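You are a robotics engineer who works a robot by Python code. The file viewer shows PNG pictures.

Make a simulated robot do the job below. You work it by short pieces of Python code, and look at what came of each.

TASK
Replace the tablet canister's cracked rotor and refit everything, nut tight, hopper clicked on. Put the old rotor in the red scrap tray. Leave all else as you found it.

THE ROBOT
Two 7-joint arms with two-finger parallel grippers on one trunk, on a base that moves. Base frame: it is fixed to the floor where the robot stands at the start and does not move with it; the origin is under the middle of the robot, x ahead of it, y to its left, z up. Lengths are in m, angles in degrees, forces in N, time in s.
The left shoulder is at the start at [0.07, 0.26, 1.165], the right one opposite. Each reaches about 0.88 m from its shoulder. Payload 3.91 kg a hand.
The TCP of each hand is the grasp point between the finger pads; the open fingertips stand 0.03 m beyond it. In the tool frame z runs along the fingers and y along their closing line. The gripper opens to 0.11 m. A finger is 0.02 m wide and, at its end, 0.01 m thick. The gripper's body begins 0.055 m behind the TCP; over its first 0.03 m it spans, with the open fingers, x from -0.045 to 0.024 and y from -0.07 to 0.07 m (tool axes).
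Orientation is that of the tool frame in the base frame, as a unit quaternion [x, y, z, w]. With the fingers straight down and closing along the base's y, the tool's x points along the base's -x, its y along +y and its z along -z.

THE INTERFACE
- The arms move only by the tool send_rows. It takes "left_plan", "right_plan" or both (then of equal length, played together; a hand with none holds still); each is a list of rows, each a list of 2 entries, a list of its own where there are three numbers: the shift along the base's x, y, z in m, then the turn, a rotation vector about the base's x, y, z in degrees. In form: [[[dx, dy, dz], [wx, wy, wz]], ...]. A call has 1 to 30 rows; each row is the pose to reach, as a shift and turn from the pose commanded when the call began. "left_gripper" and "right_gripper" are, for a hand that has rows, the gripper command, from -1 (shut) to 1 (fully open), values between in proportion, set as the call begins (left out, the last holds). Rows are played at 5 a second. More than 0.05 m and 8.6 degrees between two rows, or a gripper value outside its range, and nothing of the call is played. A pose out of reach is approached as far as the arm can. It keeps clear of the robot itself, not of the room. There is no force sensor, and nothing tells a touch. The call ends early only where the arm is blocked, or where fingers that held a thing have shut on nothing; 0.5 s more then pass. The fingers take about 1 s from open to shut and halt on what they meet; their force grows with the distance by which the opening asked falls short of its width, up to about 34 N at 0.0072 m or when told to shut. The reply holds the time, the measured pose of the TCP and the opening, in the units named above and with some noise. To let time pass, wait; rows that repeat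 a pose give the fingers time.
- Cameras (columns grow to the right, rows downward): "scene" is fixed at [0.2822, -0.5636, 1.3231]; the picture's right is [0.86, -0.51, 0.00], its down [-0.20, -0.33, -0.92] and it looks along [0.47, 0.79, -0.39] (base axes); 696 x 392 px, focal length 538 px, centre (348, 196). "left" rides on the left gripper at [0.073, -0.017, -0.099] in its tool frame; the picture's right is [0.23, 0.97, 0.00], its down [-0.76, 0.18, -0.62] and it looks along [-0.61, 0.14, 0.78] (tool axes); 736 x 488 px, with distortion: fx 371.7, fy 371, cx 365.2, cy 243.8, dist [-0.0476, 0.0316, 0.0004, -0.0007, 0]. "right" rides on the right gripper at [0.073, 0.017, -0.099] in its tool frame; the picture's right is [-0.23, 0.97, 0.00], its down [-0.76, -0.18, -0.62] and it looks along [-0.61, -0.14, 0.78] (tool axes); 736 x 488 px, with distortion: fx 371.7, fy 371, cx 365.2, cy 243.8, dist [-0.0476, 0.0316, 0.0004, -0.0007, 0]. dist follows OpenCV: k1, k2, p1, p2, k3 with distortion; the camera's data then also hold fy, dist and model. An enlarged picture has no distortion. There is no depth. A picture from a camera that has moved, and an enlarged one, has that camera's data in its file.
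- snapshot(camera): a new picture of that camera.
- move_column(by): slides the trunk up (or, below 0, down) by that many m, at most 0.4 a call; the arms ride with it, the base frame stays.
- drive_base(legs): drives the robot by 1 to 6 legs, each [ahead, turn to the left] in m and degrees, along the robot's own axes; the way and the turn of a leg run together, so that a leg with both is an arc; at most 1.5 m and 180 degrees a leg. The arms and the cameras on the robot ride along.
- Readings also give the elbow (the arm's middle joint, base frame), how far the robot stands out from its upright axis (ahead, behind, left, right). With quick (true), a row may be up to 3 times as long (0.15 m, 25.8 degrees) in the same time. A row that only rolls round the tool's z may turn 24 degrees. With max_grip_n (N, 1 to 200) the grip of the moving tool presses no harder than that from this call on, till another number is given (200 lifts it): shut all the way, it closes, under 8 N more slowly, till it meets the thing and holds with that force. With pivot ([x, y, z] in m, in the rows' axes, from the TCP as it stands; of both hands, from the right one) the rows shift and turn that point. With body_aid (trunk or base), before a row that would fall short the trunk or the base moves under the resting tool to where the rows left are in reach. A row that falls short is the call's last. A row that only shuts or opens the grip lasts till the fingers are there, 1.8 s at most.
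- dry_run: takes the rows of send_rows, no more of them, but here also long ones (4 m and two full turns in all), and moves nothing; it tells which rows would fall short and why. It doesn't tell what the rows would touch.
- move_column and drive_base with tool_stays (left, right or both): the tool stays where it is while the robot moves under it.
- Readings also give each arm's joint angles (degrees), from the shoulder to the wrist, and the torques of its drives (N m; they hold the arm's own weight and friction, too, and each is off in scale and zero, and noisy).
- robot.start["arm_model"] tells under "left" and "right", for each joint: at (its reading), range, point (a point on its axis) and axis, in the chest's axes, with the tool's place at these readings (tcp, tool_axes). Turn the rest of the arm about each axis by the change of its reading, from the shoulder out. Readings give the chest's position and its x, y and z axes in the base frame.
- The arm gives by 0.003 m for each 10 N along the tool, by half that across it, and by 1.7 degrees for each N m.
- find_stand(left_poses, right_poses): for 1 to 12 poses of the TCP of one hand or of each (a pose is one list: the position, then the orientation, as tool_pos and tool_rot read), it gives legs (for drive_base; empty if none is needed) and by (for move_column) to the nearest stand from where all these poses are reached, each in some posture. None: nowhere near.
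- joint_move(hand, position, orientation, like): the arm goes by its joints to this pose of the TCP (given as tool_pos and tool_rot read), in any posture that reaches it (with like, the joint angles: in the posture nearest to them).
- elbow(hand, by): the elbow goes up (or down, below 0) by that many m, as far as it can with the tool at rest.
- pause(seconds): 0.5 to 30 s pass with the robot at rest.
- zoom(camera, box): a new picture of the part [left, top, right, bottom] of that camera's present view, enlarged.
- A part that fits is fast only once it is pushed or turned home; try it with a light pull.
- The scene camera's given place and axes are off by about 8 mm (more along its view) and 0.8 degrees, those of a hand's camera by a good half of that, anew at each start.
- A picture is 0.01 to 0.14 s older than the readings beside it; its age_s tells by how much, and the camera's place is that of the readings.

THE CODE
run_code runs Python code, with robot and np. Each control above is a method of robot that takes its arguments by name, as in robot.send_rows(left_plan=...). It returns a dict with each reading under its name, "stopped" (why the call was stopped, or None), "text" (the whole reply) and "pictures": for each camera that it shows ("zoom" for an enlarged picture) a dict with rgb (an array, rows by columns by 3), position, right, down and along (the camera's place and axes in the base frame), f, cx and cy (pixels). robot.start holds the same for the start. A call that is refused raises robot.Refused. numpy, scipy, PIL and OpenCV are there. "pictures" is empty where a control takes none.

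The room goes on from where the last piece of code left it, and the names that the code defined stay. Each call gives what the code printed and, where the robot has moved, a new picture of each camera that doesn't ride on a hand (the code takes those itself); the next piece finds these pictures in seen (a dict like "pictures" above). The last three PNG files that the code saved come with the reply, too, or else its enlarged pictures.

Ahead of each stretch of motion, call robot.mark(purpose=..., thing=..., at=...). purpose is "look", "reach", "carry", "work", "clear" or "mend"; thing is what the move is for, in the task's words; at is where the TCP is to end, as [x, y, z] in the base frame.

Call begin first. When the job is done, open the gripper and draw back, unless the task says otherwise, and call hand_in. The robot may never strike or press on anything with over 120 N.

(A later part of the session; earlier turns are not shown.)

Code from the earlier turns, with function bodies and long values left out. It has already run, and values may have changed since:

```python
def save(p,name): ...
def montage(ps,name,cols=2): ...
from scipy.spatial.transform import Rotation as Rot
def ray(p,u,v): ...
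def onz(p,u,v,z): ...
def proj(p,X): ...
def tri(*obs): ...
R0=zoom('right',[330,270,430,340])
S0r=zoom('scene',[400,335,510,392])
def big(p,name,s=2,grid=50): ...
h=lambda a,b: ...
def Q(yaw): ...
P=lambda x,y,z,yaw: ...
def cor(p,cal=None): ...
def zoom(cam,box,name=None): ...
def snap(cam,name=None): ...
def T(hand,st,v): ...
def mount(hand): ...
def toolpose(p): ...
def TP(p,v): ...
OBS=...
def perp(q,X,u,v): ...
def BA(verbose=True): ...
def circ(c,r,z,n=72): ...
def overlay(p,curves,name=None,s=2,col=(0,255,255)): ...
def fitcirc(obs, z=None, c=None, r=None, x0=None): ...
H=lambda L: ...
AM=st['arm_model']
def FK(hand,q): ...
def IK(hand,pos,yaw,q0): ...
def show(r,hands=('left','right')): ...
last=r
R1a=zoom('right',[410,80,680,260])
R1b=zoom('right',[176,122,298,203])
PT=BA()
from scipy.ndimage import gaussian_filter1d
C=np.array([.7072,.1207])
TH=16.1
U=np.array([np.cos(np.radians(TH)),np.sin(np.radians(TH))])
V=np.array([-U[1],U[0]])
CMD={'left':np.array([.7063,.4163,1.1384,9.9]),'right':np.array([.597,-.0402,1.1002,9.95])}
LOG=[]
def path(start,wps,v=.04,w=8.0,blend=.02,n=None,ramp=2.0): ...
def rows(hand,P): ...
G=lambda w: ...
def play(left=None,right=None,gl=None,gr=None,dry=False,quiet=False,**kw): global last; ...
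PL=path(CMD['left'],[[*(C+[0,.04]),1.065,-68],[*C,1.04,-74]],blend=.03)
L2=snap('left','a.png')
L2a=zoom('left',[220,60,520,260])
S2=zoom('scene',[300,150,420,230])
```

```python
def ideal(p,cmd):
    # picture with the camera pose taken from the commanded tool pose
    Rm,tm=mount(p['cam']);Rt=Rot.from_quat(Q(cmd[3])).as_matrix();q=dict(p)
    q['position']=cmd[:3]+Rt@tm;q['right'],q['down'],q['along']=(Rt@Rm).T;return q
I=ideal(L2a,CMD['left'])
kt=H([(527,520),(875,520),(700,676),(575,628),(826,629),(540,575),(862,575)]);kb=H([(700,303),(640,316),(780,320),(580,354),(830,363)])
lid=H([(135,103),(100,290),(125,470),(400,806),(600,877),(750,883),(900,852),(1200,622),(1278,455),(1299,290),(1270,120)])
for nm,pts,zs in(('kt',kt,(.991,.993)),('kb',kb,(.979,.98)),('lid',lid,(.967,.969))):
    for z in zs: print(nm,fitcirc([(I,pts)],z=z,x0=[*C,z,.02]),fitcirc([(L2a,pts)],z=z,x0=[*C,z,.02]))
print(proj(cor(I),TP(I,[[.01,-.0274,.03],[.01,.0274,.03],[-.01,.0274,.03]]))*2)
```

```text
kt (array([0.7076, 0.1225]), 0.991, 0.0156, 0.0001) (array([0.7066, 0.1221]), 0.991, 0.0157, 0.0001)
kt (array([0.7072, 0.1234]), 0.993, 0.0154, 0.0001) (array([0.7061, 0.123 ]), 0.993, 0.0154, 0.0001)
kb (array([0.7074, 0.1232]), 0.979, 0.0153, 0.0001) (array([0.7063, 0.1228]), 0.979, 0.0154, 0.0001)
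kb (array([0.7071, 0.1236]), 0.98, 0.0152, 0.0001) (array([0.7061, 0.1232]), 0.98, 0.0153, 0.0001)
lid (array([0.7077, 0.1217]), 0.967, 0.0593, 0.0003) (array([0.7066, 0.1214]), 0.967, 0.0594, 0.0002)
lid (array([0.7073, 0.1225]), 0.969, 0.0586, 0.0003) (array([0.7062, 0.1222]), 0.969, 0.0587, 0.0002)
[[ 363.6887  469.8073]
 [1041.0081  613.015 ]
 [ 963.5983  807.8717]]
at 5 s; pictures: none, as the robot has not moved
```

```python
CL=np.array([.7074,.1218])
r=play(left=path(CMD['left'],[[*CL,1.003,-74]],v=.02))
r=play(left=[CMD['left']],gl=0)
L3=snap('left','a.png');L3a=zoom('left',[180,40,560,290]);S3=zoom('scene',[290,175,420,300],'b.png');R3=zoom('right',[410,80,680,260],'c.png')
```

```text
t 6.3 stopped None
left [0.706, 0.1206, 1.0044] yaw/tilt [-73.9    0.02   0.16] w 0.0546 q [122.8, -1.6, -120.0, 94.5, -56.8, 30.3, 102.4] tq [22.68, 6.53, 7.76, -4.84, 0.09, 0.23, -0.13]
 err mm [-1.4 -1.2  1.4] cmd [  0.7074   0.1218   1.003  -74.    ]
t 7.1 stopped None
left [0.7062, 0.1211, 1.0041] yaw/tilt [-73.9   -0.07   0.09] w 0.0307 q [122.7, -1.6, -120.0, 94.6, -56.8, 30.2, 102.4] tq [22.25, 5.48, 7.88, -4.22, 0.15, 0.33, -0.15]
 err mm [-1.2 -0.7  1.1] cmd [  0.7074   0.1218   1.003  -74.    ]
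at 7 s; pictures: scene, a.png, b.png, c.png
```

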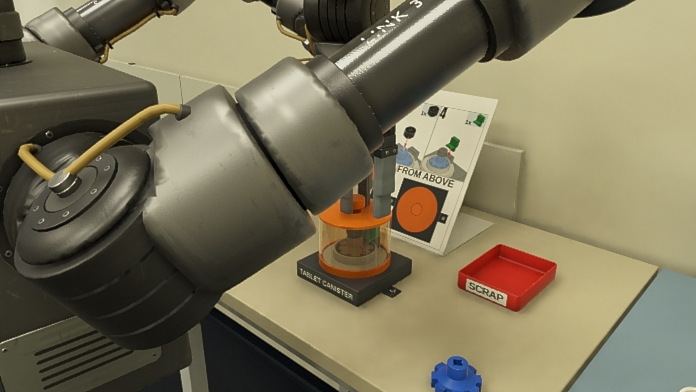

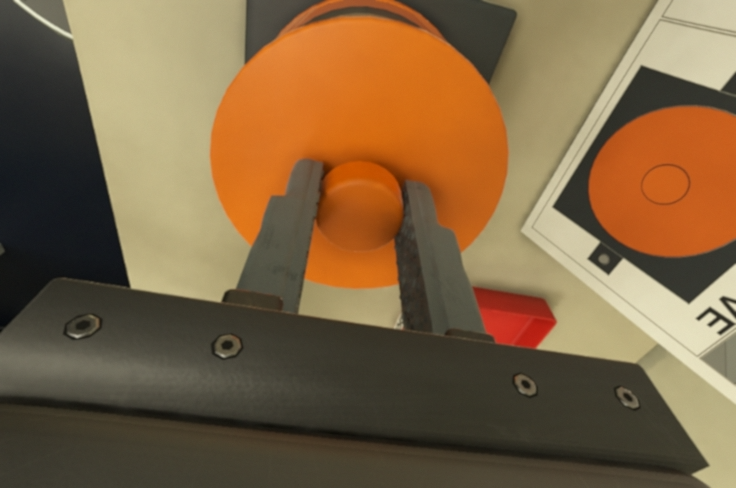

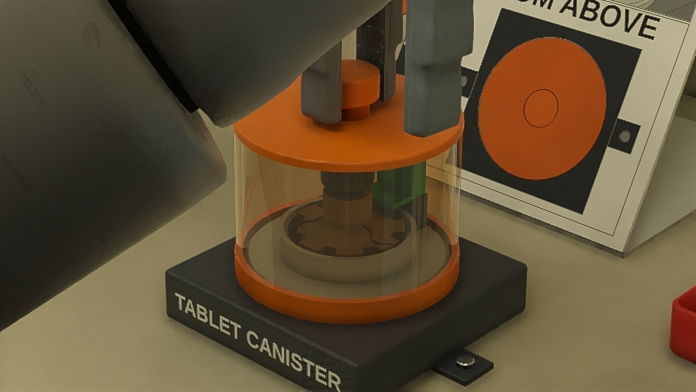

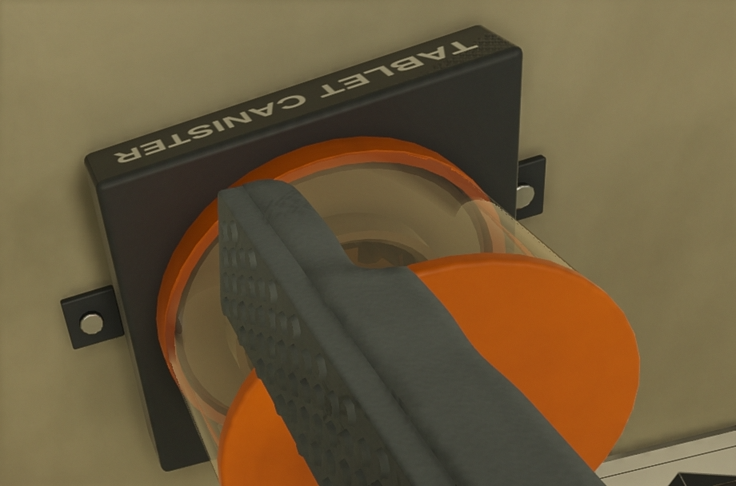

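```python
def jac(hand,r):
    m=AM[hand];q=r[hand+'_joint angles'];R=np.eye(3);t=np.zeros(3);ax=[];pts=[]
    for a,p,q0,qi in zip(m['axis'],m['point'],m['at'],q):
        a=np.array(a)/np.linalg.norm(a);p=np.array(p);pts.append(R@p+t);ax.append(R@a)
        Ri=Rot.from_rotvec(a*np.radians(qi-q0)).as_matrix(); t=t+R@(p-Ri@p);R=R@Ri
    X=R@np.array(m['tcp'])+t+[0,0,-.02];Rc=np.array(r['chest axes']).T
    return np.array([np.r_[Rc@np.cross(a,X-p),Rc@a] for a,p in zip(ax,pts)])
def force(hand,r,r0):
    J=jac(hand,r);d=np.array(r[hand+'_joint torques'])-r0[hand+'_joint torques']
    return np.linalg.lstsq(J[:,:3],d,rcond=None)[0].round(1)
print('force by hand',force('left',LOG[-1][1],LOG[-2][1]))
ref=LOG[-2][1]
robot.mark(purpose='work',thing='hopper',at=[*map(float,CL),1.028])
r=play(left=path(CMD['left'],[[*CL,1.028,-74]],v=.005))
print(force('left',r,ref))
L4=snap('left','a.png');S4=zoom('scene',[290,175,420,300],'b.png')
```

```text
force by hand [-1.3 -1.  -0.9]
t 8.9 stopped None
left [0.7064, 0.1215, 1.0285] yaw/tilt [-73.9    0.02   0.16] w 0.0307 q [125.1, -1.3, -118.9, 93.7, -58.2, 33.2, 101.3] tq [23.64, 7.12, 8.11, -5.06, 0.0, 0.21, -0.21]
 err mm [-1.  -0.3  0.5] cmd [  0.7074   0.1218   1.028  -74.    ]
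[-0.3  0.5  2.4]
at 9 s; pictures: scene, a.png, b.png
```

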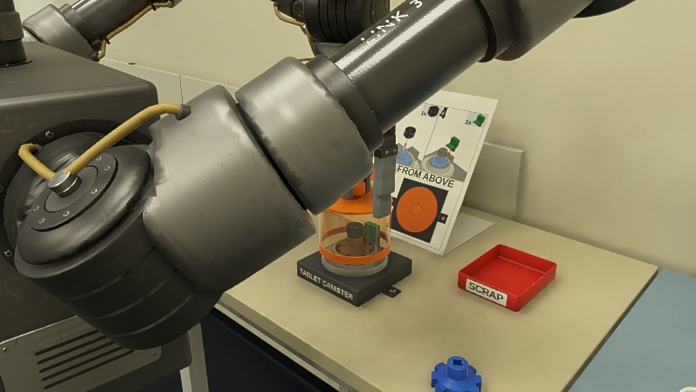

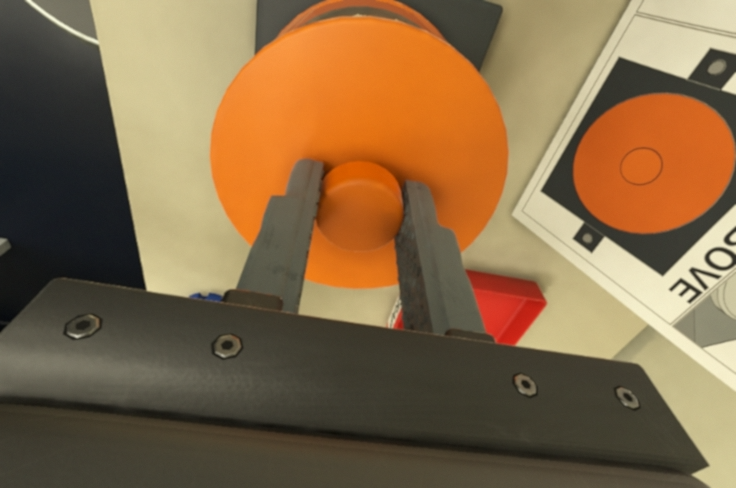

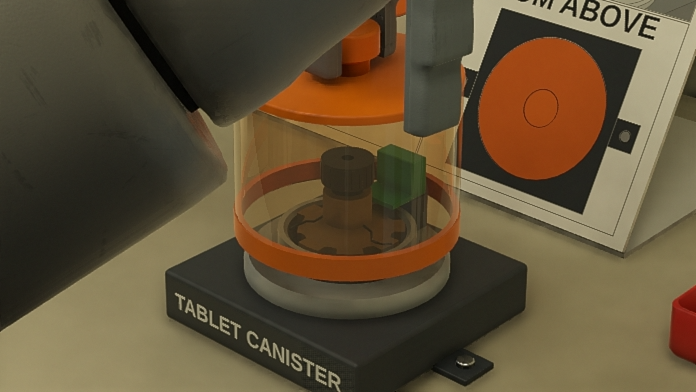

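```python
HP=C+.19*V-.015*U;print(HP)
robot.mark(purpose='carry',thing='hopper',at=[*map(float,HP),.973])
P1=path(CMD['left'],[[*CL,1.105,-74],[*HP,1.1,-74],[*HP,.977,-74]],v=.03,blend=.022,ramp=2.5)
P1=np.r_[P1,[[*HP,.9745,-74],[*HP,.9728,-74]]];print(P1)
r=play(left=P1)
S5=zoom('scene',[200,170,420,310],'a.png');L5=snap('left','b.png');R5=zoom('right',[410,80,680,260],'c.png')
```

```text
[0.6401 0.2991]
[[  0.7074   0.1218   1.0338 -74.    ]
 [  0.7074   0.1218   1.0512 -74.    ]
 [  0.7074   0.1218   1.0786 -74.    ]
 [  0.7054   0.1272   1.1016 -74.    ]
 [  0.6963   0.1511   1.1042 -74.    ]
 [  0.686    0.1781   1.1034 -74.    ]
 [  0.6758   0.2051   1.1027 -74.    ]
 [  0.6655   0.232    1.1019 -74.    ]
 [  0.6553   0.259    1.1011 -74.    ]
 [  0.6453   0.2855   1.0999 -74.    ]
 [  0.6403   0.2987   1.0847 -74.    ]
 [  0.6401   0.2991   1.0563 -74.    ]
 [  0.6401   0.2991   1.0274 -74.    ]
 [  0.6401   0.2991   1.     -74.    ]
 [  0.6401   0.2991   0.9827 -74.    ]
 [  0.6401   0.2991   0.977  -74.    ]
 [  0.6401   0.2991   0.9745 -74.    ]
 [  0.6401   0.2991   0.9728 -74.    ]]
t 13.0 stopped None
left [0.6394, 0.2992, 0.9738] yaw/tilt [-73.9    0.02   0.16] w 0.0307 q [123.0, 25.4, -124.8, 118.3, -59.5, 17.2, 94.5] tq [21.91, -0.15, 8.53, -3.6, 0.1, 0.22, -0.21]
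 err mm [-0.7  0.1  1. ] cmd [  0.6401   0.2991   0.9728 -74.    ]
at 13 s; pictures: scene, a.png, b.png, c.png
```

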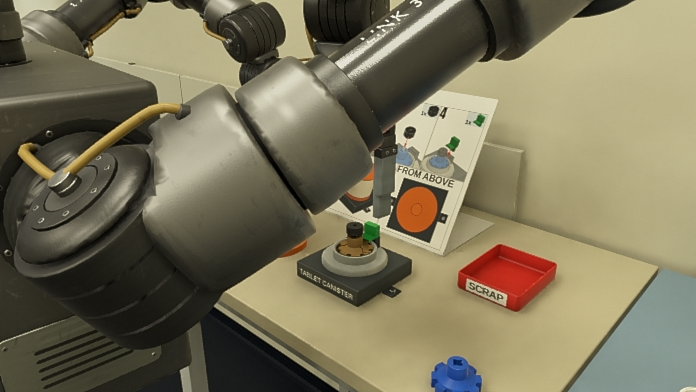

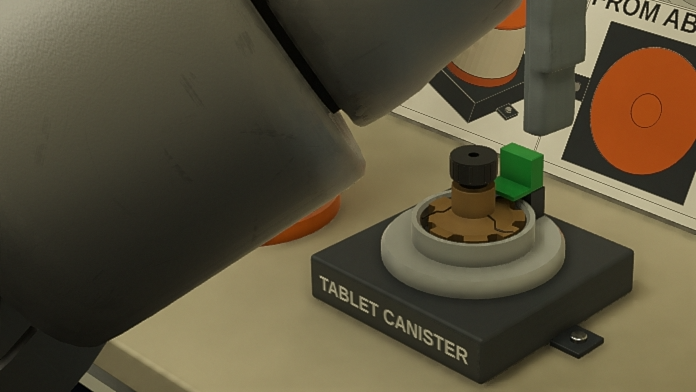

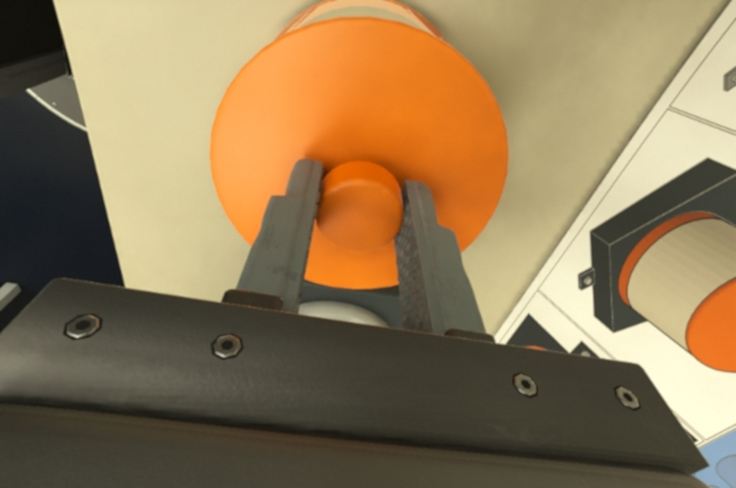

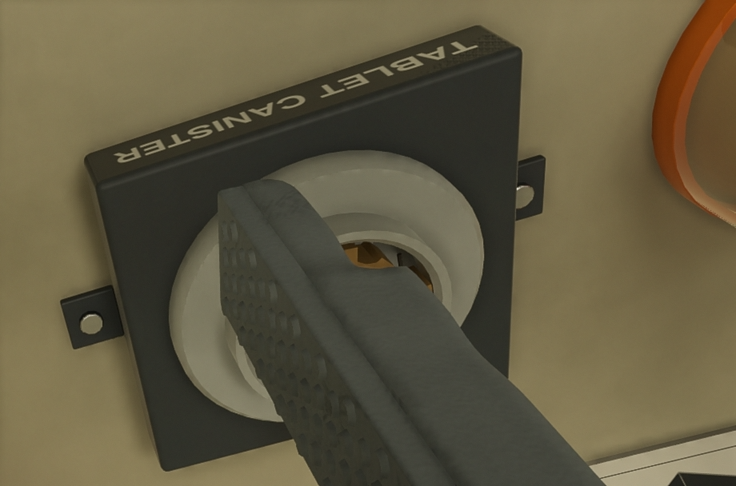

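```python
S6=zoom('scene',[315,215,400,265]);big(S6,'a.png')
R6=zoom('right',[630,40,736,190]);overlay(R6,[circ(HP+[-.001,0],.0597,.85)],'b.png')
print(S6['f'])
```

```text
4221.9
at 13 s; pictures: a.png, b.png
```

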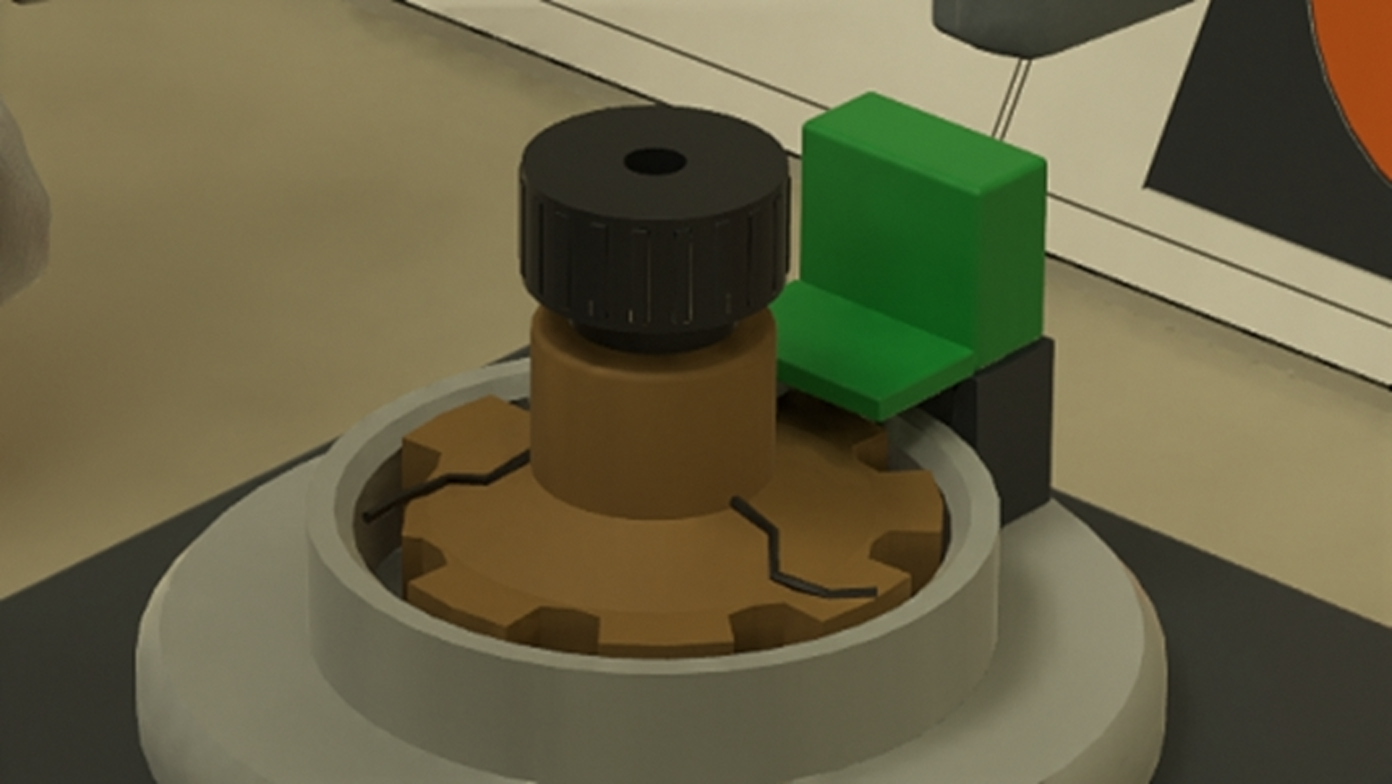

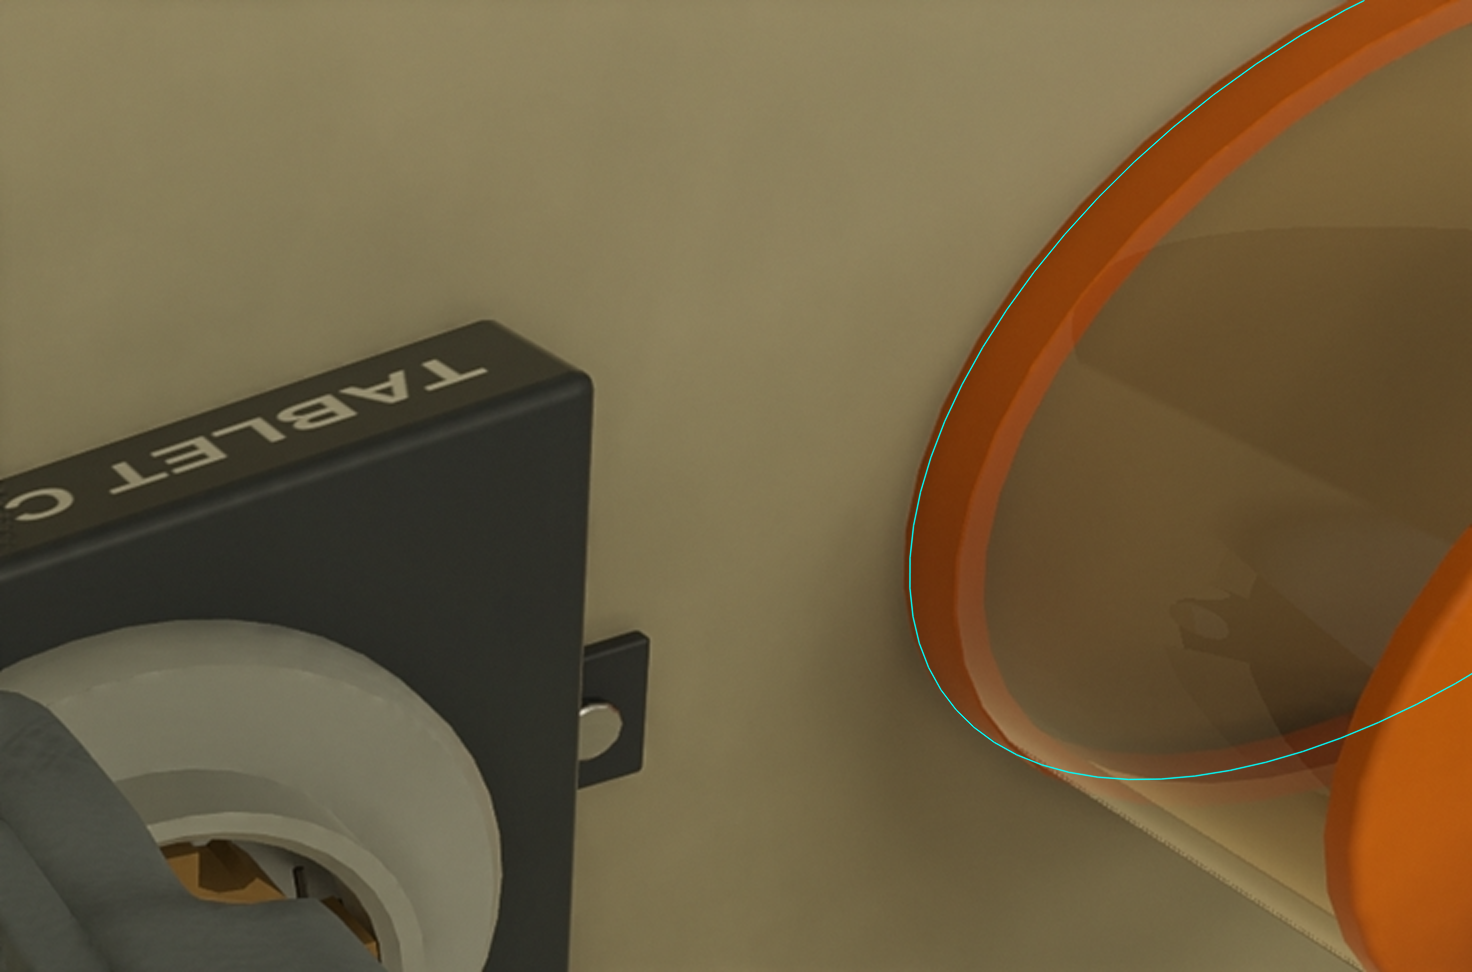

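```python
loc=lambda X:np.c_[(np.atleast_2d(X)[:,:2]-C)@U,(np.atleast_2d(X)[:,:2]-C)@V,np.atleast_2d(X)[:,2]]
for z in (.935,.937,.939,.941):
    W_=np.array([onz(cor(S6),*q,z) for q in H([(802,124),(871,90),(1047,159),(979,195)])]);print(z,loc(W_)[:,:2].ravel(),loc(W_).mean(0))
print('nut top',fitcirc([(S6,H([(521,162),(789,162),(655,104),(655,220),(560,202),(750,203)]))],c=C,x0=[0,0,.945,.015]))
print('nut hole',fitcirc([(S6,H([(624,161),(687,161),(655,148),(655,174)]))],c=C,x0=[0,0,.945,.003]))
print('nut knurl bottom',fitcirc([(S6,H([(521,272),(789,272),(655,331)]))],c=C,x0=[0,0,.93,.015]))
print('nut collar bottom',fitcirc([(S6,H([(573,325),(735,326),(655,354)]))],c=C,x0=[0,0,.926,.009]))
print('hub top',fitcirc([(S6,H([(531,325),(776,326),(655,377)]))],c=C,x0=[0,0,.926,.013]))
print('hub bottom',fitcirc([(S6,H([(531,464),(775,465),(655,520)]))],c=C,x0=[0,0,.91,.013]))
print('bowl top',fitcirc([(S6,H([(307,515),(1000,517),(655,675)]))],c=C,x0=[0,0,.9,.036]))
```

```text
0.935 [ 0.0317  0.0075  0.0434  0.0078  0.0433 -0.0174  0.0315 -0.0178] [ 0.0375 -0.005   0.935 ]
0.937 [ 0.0285  0.0047  0.0402  0.005   0.0401 -0.02    0.0284 -0.0205] [ 0.0343 -0.0077  0.937 ]
0.939 [ 0.0254  0.002   0.0369  0.0022  0.0369 -0.0227  0.0252 -0.0231] [ 0.0311 -0.0104  0.939 ]
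0.941 [ 0.0222 -0.0008  0.0337 -0.0005  0.0336 -0.0253  0.022  -0.0258] [ 0.0279 -0.0131  0.941 ]
nut top (array([0.7072, 0.1207]), 0.944, 0.014, 0.0002)
nut hole (array([0.7072, 0.1207]), 0.9441, 0.0032, 0.0001)
nut knurl bottom (array([0.7072, 0.1207]), 0.9313, 0.0141, 0.0)
nut collar bottom (array([0.7072, 0.1207]), 0.9259, 0.0088, 0.0001)
hub top (array([0.7072, 0.1207]), 0.9253, 0.013, 0.0001)
hub bottom (array([0.7072, 0.1207]), 0.9085, 0.013, 0.0)
bowl top (array([0.7072, 0.1207]), 0.9033, 0.037, 0.0)
at 13 s; pictures: none, as the robot has not moved
```

```python
def intool(p,u,v,axis,val):
    Rt,t=toolpose(p);o,d=ray(cor(p),u,v);o=Rt.T@(o-t);d=Rt.T@d;return o+d*(val-o[axis])/d[axis]
for q in H([(357,472),(250,454),(205,495),(155,623),(72,625),(0,765)]): print(intool(L2a,*q,0,.01))
for q in [(183,280),(165,283),(227,290)]: print(intool(L2,*q,0,.01))
```

```text
[ 0.01   -0.0278  0.0294]
[ 0.01   -0.0358  0.0287]
[ 0.01   -0.0374  0.021 ]
[ 0.01   -0.0366  0.0032]
[ 0.01   -0.0413  0.0011]
[ 0.01   -0.041  -0.0143]
[ 0.01   -0.041  -0.0386]
[ 0.01   -0.0441 -0.0403]
[ 0.01   -0.0312 -0.0395]
at 13 s; pictures: none, as the robot has not moved
```

```python
OFF={'left':np.array([-.0009,-.0007,.001])}
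robot.mark(purpose='clear',thing='hopper',at=[*map(float,HP),1.008])
r=play(left=np.r_[[CMD['left']]*2,path(CMD['left'],[[*HP,1.008,-74]],v=.03)],gl=.048)
LH=zoom('left',[180,0,560,250]);LHcmd=CMD['left'].copy()
WP=C+.0434*U-OFF['left'][:2]
robot.mark(purpose='reach',thing='green wiper',at=[*map(float,WP),.947])
r=play(left=path(CMD['left'],[[*(WP+.02*V),1.008,-74],[*WP,.985,-74]],v=.04,blend=.02),gl=.025)
L7=snap('left','a.png');L7a=zoom('left',[220,60,480,232]);big(L7a,'b.png');S7=zoom('scene',[315,195,405,265],'c.png')
```

```text
t 15.0 stopped None
left [0.6405, 0.2984, 1.0102] yaw/tilt [-73.9    0.02   0.16] w 0.0477 q [126.9, 26.0, -122.9, 117.8, -61.7, 22.1, 93.8] tq [20.97, 0.47, 8.56, -3.37, 0.03, 0.3, -0.19]
 err mm [ 0.4 -0.7  2.2] cmd [  0.6401   0.2991   1.008  -74.    ]
t 17.1 stopped None
left [0.749, 0.1327, 0.9852] yaw/tilt [-73.9    0.02   0.16] w 0.0247 q [117.7, -3.1, -121.7, 83.4, -60.0, 31.1, 93.0] tq [23.98, 5.75, 7.78, -4.7, 0.16, 0.15, -0.19]
 err mm [-0.8 -0.7  0.2] cmd [  0.7498   0.1334   0.985  -74.    ]
at 17 s; pictures: scene, a.png, b.png, c.png
```

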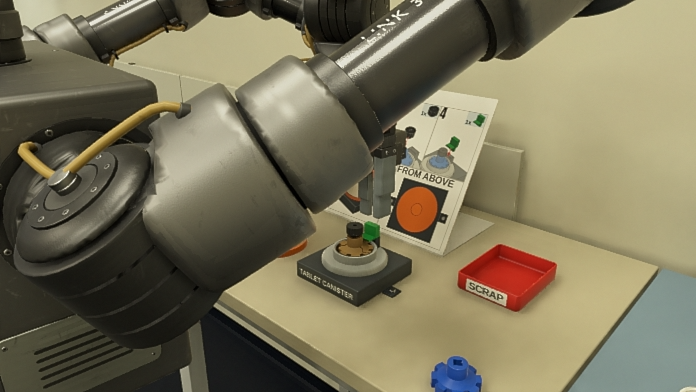

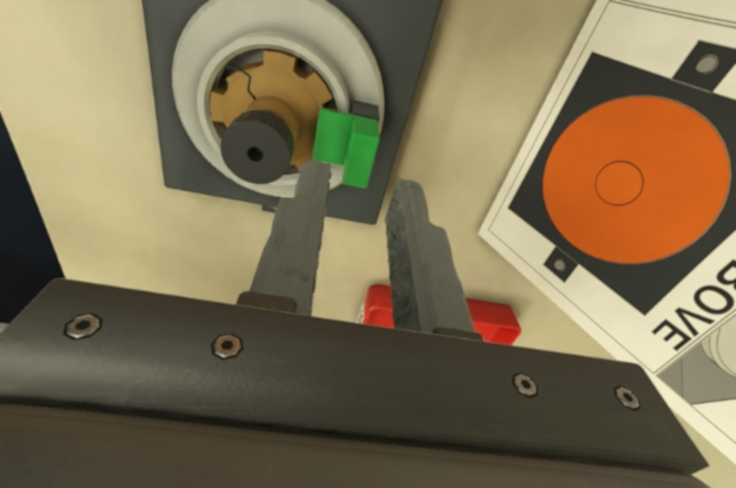

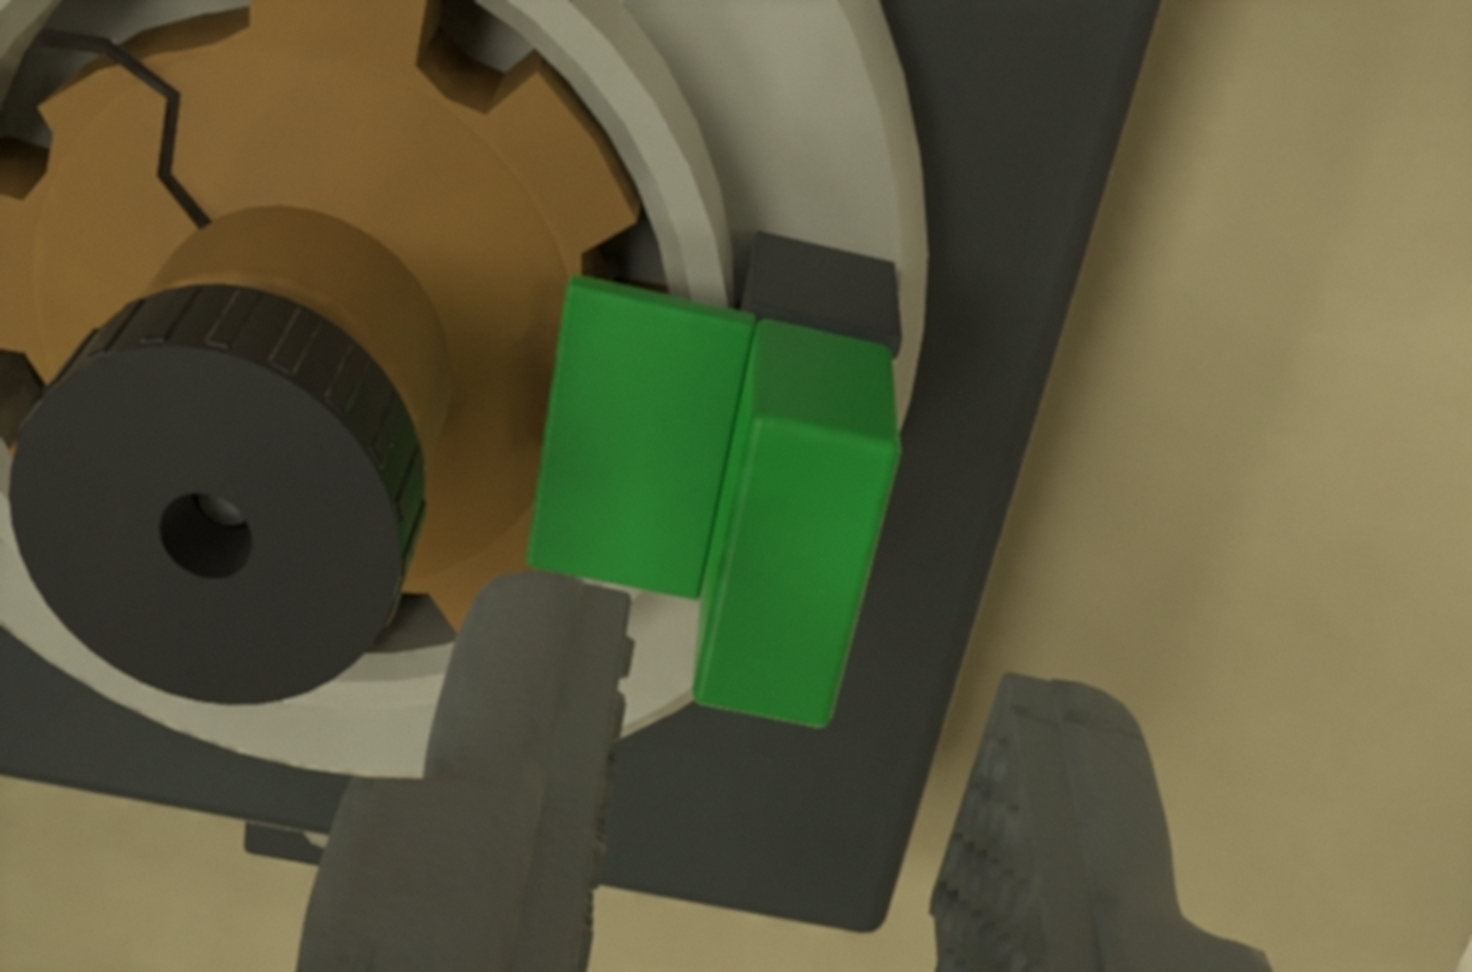

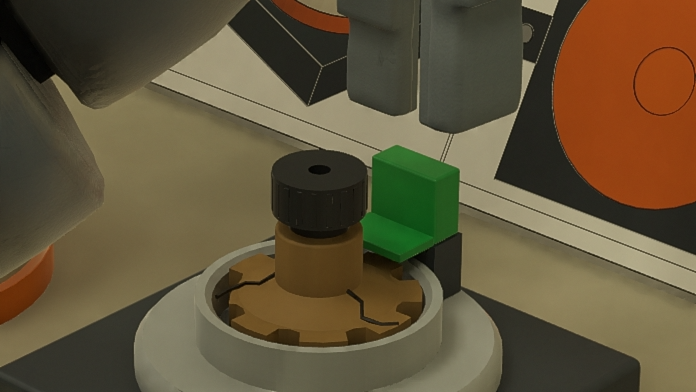

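```python
I=ideal(L7a,CMD['left']+np.r_[OFF['left'],.1])
for n,s_,l_ in (('w0',(802,124),(756,417)),('w1',(871,90),(901,443)),('w2',(1047,159),(828,729)),('w3',(979,195),(694,703)),('lip',(880,404),(527,564)),('lip2',(974,353),(699,598)),('nuthole',(655,161),(206,535))):
    X,e=tri((cor(S6),*h(*s_)),(cor(I),*h(*l_)));print(n,loc(X),e)
    OBS[n]=[(S6,*h(*s_)),(I,*h(*l_))]
W_=np.array([intool(L7a,*q,2,.986-.9315) for q in H([(753,417),(901,443),(828,729),(694,703)])]);print(W_,W_.mean(0))
print([intool(L7a,*q,2,.03) for q in H([(630,594),(1004,673),(930,912)])])
```

```text
w0 [[0.0377 0.0133 0.9309]] [0.0004, 0.0004]
w1 [[0.0492 0.0136 0.9309]] [0.0006, 0.0006]
w2 [[ 0.0493 -0.0119  0.9309]] [0.0004, 0.0004]
w3 [[ 0.0378 -0.0121  0.9307]] [0.0004, 0.0004]
lip [[ 0.0217 -0.0125  0.9117]] [0.0004, 0.0004]
lip2 [[ 0.0374 -0.0122  0.9118]] [0.0005, 0.0005]
nuthole [[0.0001 0.0007 0.9437]] [0.0003, 0.0003]
[[ 0.0137 -0.0062  0.0545]
 [ 0.0143  0.0052  0.0545]
 [-0.0113  0.0055  0.0545]
 [-0.0114 -0.0059  0.0545]] [ 0.0013 -0.0003  0.0545]
[array([ 0.0097, -0.0131,  0.03  ]), array([0.0097, 0.013 , 0.03  ]), array([-0.0109,  0.0132,  0.03  ])]
at 17 s; pictures: none, as the robot has not moved
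```

```python
WP=WP+.0007*V-.0002*U
r=play(left=path(CMD['left'],[[*WP,.945,-74]],v=.02));ref=r
r=play(left=[CMD['left']],gl=0);print(force('left',r,ref));Wref=r
L8=zoom('left',[220,100,480,272]);S8=zoom('scene',[315,195,405,265])
robot.mark(purpose='work',thing='green wiper',at=[*map(float,WP),.975])
r=play(left=path(CMD['left'],[[*WP,.975,-74]],v=.007));print(force('left',r,ref))
L9=zoom('left',[220,100,480,272]);S9=zoom('scene',[315,195,405,265])
montage([L8,L9,S8,S9],'a.png')
```

```text
t 18.4 stopped None
left [0.7477, 0.1344, 0.945] yaw/tilt [-73.9    0.02   0.16] w 0.0247 q [113.3, -3.0, -122.5, 83.8, -58.8, 26.6, 93.5] tq [24.9, 5.49, 8.15, -4.17, 0.17, 0.14, -0.12]
 err mm [-1.7  0.3  0. ] cmd [  0.7494   0.1341   0.945  -74.    ]
t 19.2 stopped None
left [0.7476, 0.1335, 0.946] yaw/tilt [-73.9    0.02   0.16] w 0.0109 q [113.4, -3.0, -122.4, 83.7, -58.8, 26.7, 93.5] tq [24.43, 3.77, 7.66, -4.3, 0.05, 0.41, -0.17]
 err mm [-1.8 -0.6  1. ] cmd [  0.7494   0.1341   0.945  -74.    ]
[ 0.1 -1.2 -1.7]
t 20.8 stopped None
left [0.7483, 0.1334, 0.9757] yaw/tilt [-73.9    0.02   0.16] w 0.0109 q [116.2, -2.6, -121.0, 83.7, -60.7, 29.5, 92.8] tq [24.74, 5.25, 7.87, -4.95, -0.02, 0.32, -0.19]
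 err mm [-1.1 -0.7  0.7] cmd [  0.7494   0.1341   0.975  -74.    ]
[ 1.3 -0.1 -0.8]
at 21 s; pictures: scene, a.png
```

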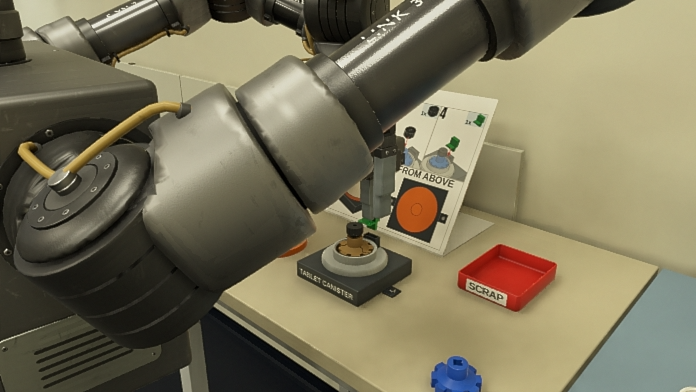

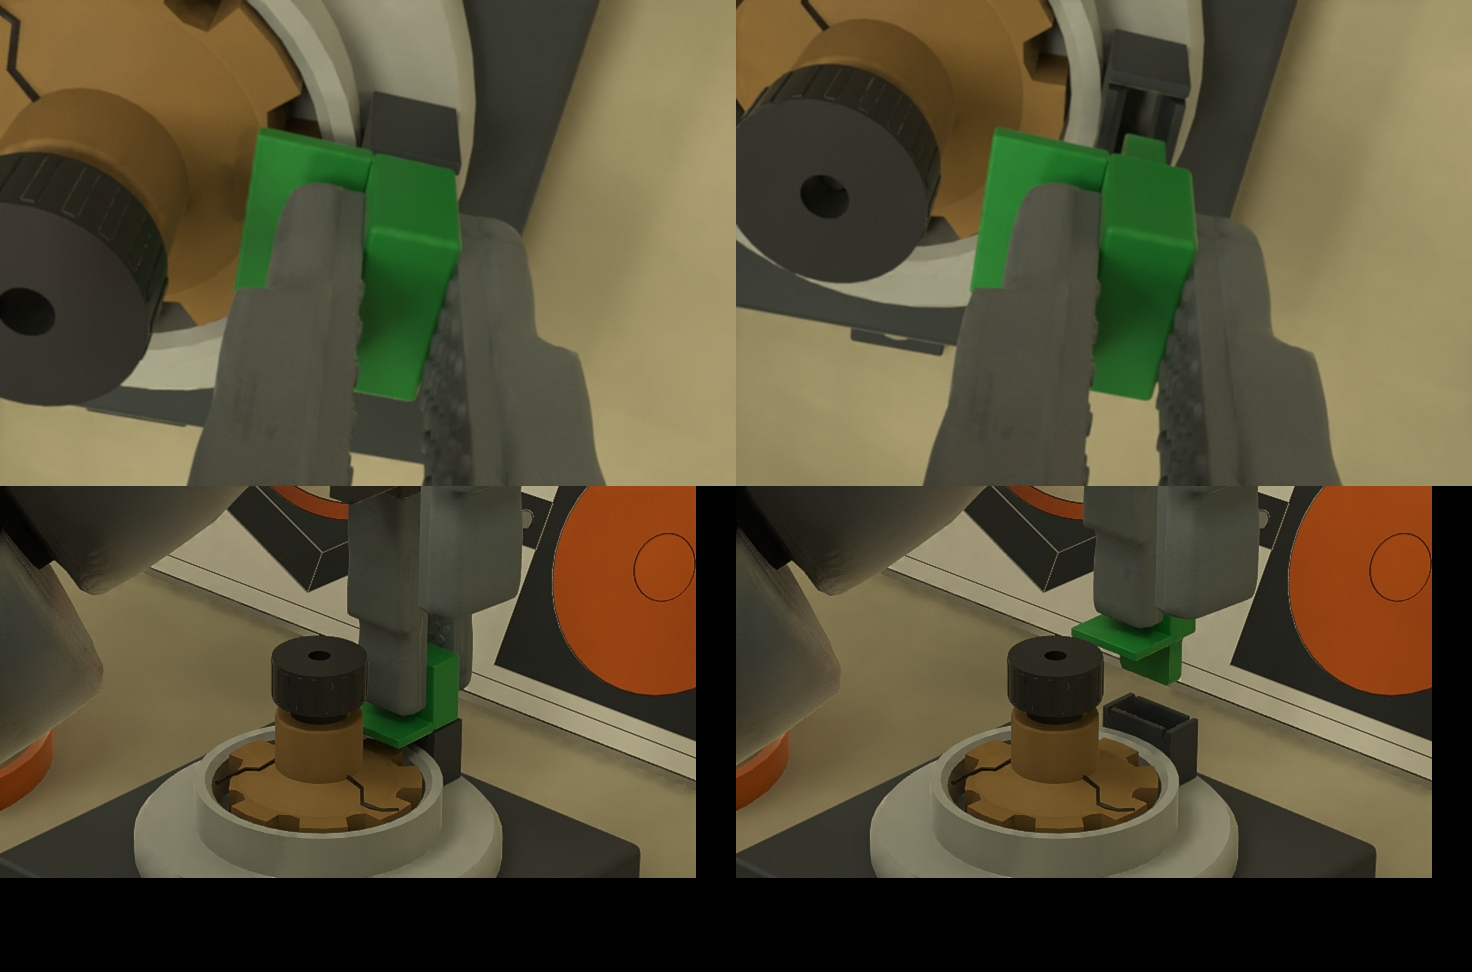

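```python
PK=C+.23*V+.075*U
PL=path(CMD['left'],[[*WP,1.0,-74],[*PK,1.14,-74]],v=.04,blend=.03)
print(len(PL))
Y0=-304
PR=path(CMD['right'],[[.625,0.0,1.075,-150],[*(C-.01*V),1.02,Y0+25],[*C,.99,Y0]],v=.04,w=20,blend=.05);print(PR)
play(left=PL,right=np.r_[PR,[[*C,.961,Y0],[*C,.961,Y0-15],[*C,.961,-200],[*C,.961,-100],[*C,.961,-10],[*C,.961,0],[*C,.961,10],[*C,.961,20],[*C,.961,30]]],dry=True);
```

```text
10
[[   0.5979   -0.039     1.0994    5.0003]
 [   0.6005   -0.0352    1.0971   -9.7601]
 [   0.6039   -0.0303    1.094   -29.382 ]
 [   0.6073   -0.0254    1.0909  -49.0039]
 [   0.6108   -0.0205    1.0878  -68.6258]
 [   0.6142   -0.0155    1.0847  -88.2476]
 [   0.6176   -0.0106    1.0816 -107.8695]
 [   0.6211   -0.0055    1.0785 -127.4914]
 [   0.6263    0.0015    1.0745 -147.1133]
 [   0.6363    0.0147    1.0677 -166.7352]
 [   0.649     0.0313    1.0595 -186.3571]
 [   0.6619    0.0482    1.0511 -205.9789]
 [   0.6748    0.0651    1.0428 -225.6008]
 [   0.6877    0.082     1.0344 -245.2227]
 [   0.7       0.0985    1.0254 -264.8446]
 [   0.7073    0.1119    1.0113 -284.4663]
 [   0.7075    0.1187    0.9956 -299.1386]
 [   0.7072    0.1207    0.99   -304.    ]]
27 every row is in reach
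at 21 s; pictures: scene
```

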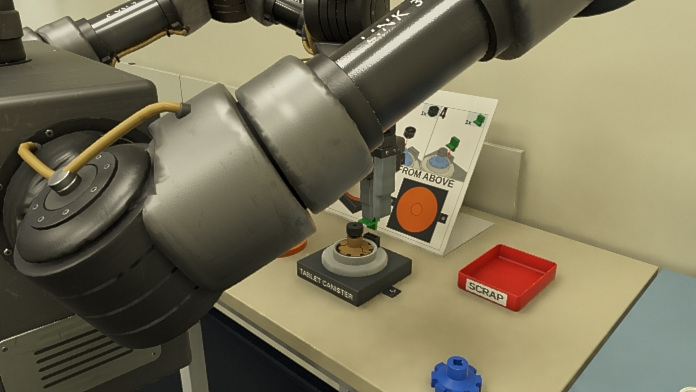

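```python
robot.mark(purpose='reach',thing='nut',at=[*map(float,C),.961])
try:
    r=play(left=PL,right=PR,gr=.044)
    R10=snap('right','a.png');L10=snap('left','b.png')
except robot.Refused as e: print(e)
```

```text
row 2 steps farther than a row can; nothing moved
at 21 s; pictures: scene
```

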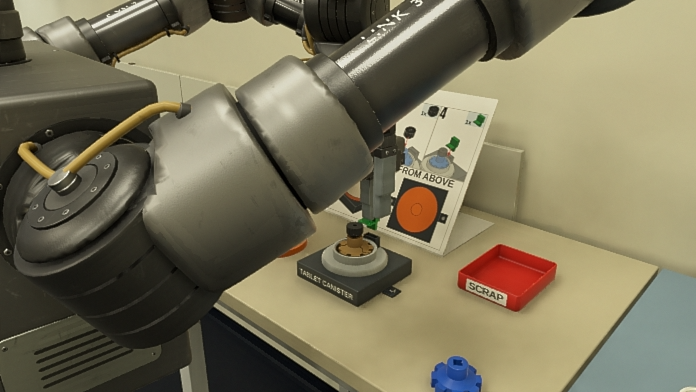

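```python
c0=CMD['right'].copy()
A=np.array([c0-[0,0,0,a] for a in np.cumsum([12,22,23,23,23,23,23,22,17,12])])
B=path(np.r_[A[-1][:3],0],[[*(C-.008*V),1.02,0],[*C,.99,0]],v=.04,blend=.04,n=15,ramp=3)
dy=np.r_[[8.3]*12,7,5,2];dy=dy*(A[-1][3]-Y0)/dy.sum();print(dy)
B[:,3]=A[-1][3]-np.cumsum(dy)
PR=np.r_[A,B]
try:
    r=play(left=PL,right=PR,gr=.044)
    R10=snap('right','a.png');L10=snap('left','b.png');R10a=zoom('right',[240,50,500,222]);big(R10a,'c.png')
except robot.Refused as e: print(e)
```

```text
[8.3256 8.3256 8.3256 8.3256 8.3256 8.3256 8.3256 8.3256 8.3256 8.3256
 8.3256 8.3256 7.0216 5.0154 2.0062]
t 26.3 stopped None
left [0.7147, 0.3626, 1.1422] yaw/tilt [-73.9    0.02   0.16] w 0.0109 q [138.3, 20.2, -132.9, 88.5, -69.7, 45.0, 65.1] tq [21.74, -0.2, 7.3, -5.53, 0.06, 0.19, -0.15]
right [0.706, 0.1207, 0.9913] yaw/tilt [56.21  0.26 -0.01] w 0.0444 q [113.9, -3.7, -108.7, 87.7, -70.7, 24.9, 135.4] tq [21.7, 3.04, 5.72, -6.12, -0.13, 0.21, -0.05]
 err mm [-0.8  0.1  2.2] cmd [  0.7155   0.3625   1.14   -74.    ]
 err mm [-1.2  0.   1.3] cmd [   0.7072    0.1207    0.99   -304.    ]
at 26 s; pictures: scene, a.png, b.png, c.png
```

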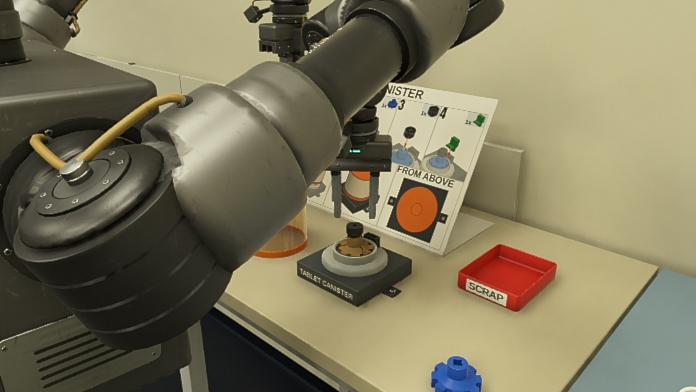

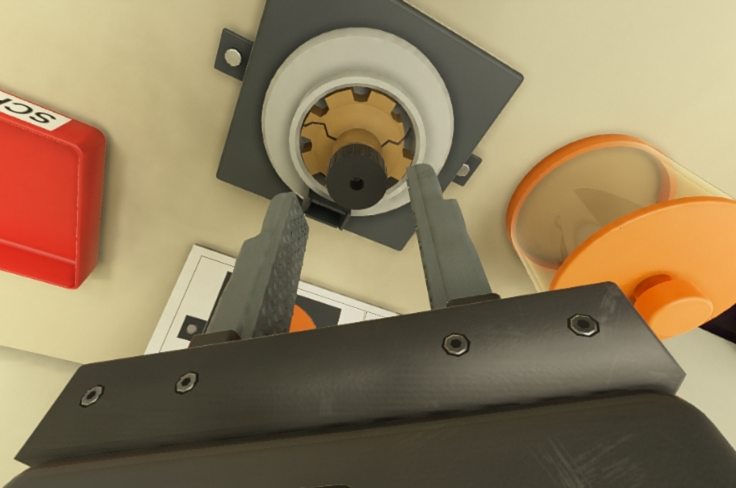

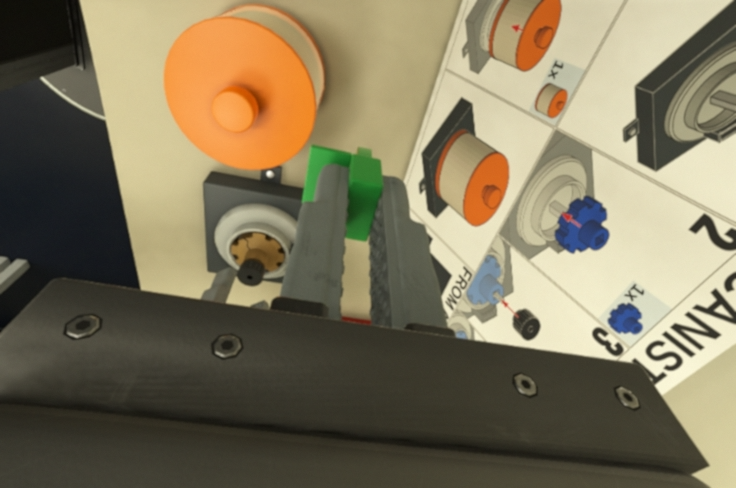

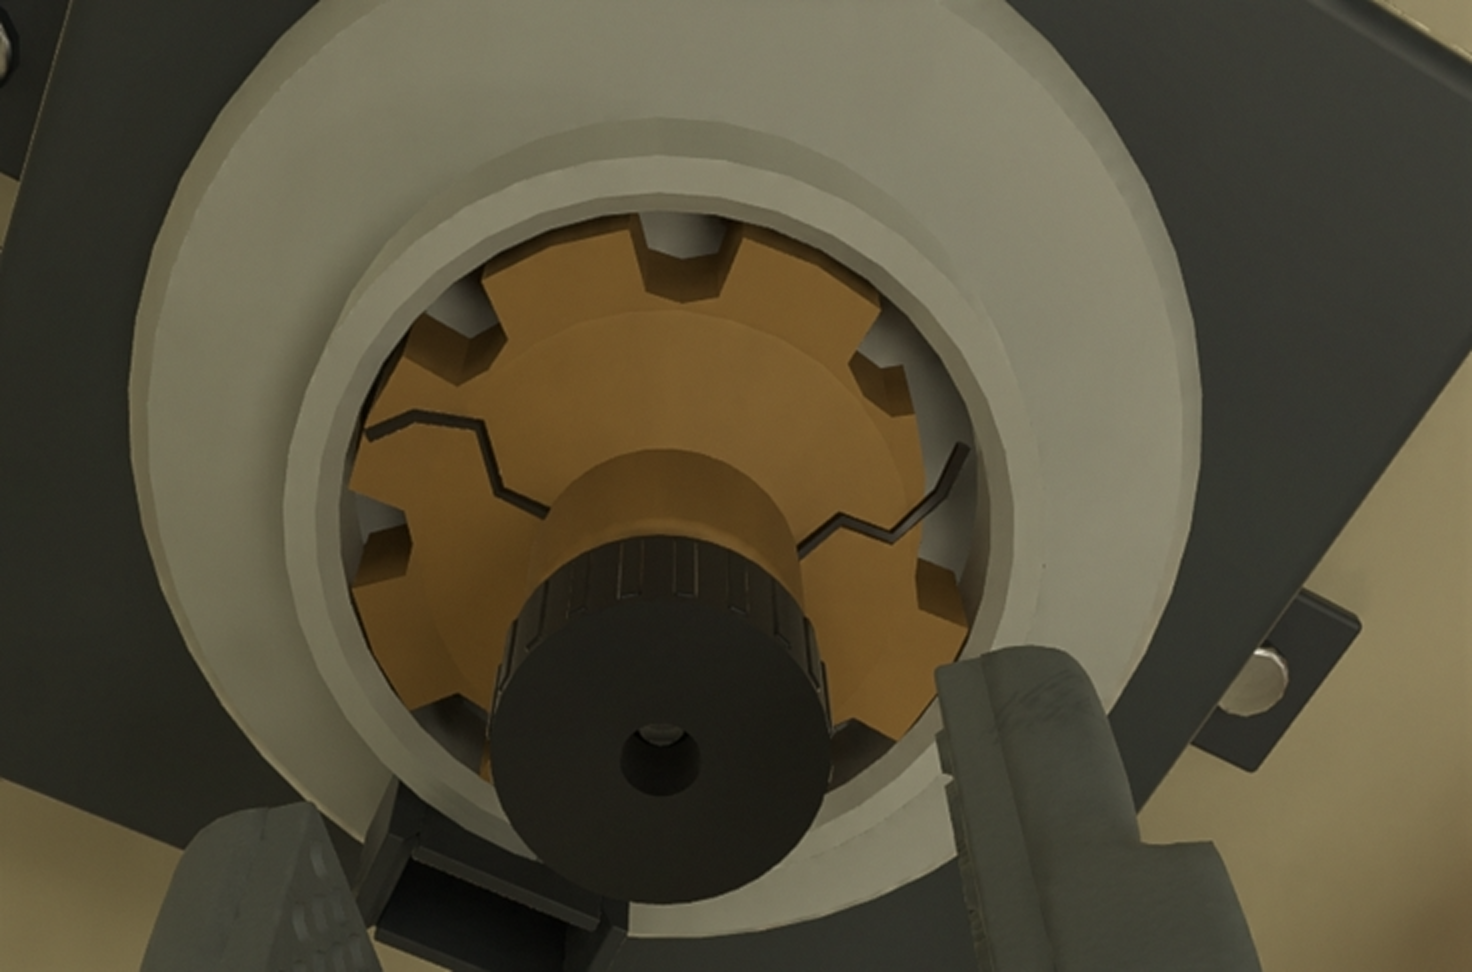

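```python
print(toolpose(R10a))
for z in (.046,.047,.048): print(intool(R10a,*h(661,760),2,z))
print([intool(R10a,*q,2,.03) for q in H([(311,801),(935,666)])])
I=ideal(R10a,CMD['right']+[0,0,.001,.1])
print(onz(cor(I),*h(661,760),.944),onz(cor(R10a),*h(661,760),.944),tri((cor(R10a),*h(661,760)),(cor(S6),*h(655,161))))
S10=zoom('scene',[305,185,405,250])
overlay(S10,[circ(C,.014,.944)]+[TP(I,[[.01,y,0],[.01,y,.03],[-.01,y,.03],[-.01,y,0]]) for y in(-.0227,.0227)],'c.png')
```

```text
(array([[-0.5578, -0.83  , -0.0042],
       [-0.83  ,  0.5578, -0.002 ],
       [ 0.004 ,  0.0024, -1.    ]]), array([0.7059, 0.1196, 0.9916]))
[-0.0014  0.0003  0.046 ]
[-0.0019  0.0001  0.047 ]
[-0.0025 -0.      0.048 ]
[array([ 0.0097, -0.023 ,  0.03  ]), array([0.0099, 0.0229, 0.03  ])]
[0.7082 0.1224 0.944 ] [0.7069 0.1214 0.944 ] (array([0.7073, 0.1214, 0.9437]), [0.0002, 0.0002])
at 26 s; pictures: c.png
```

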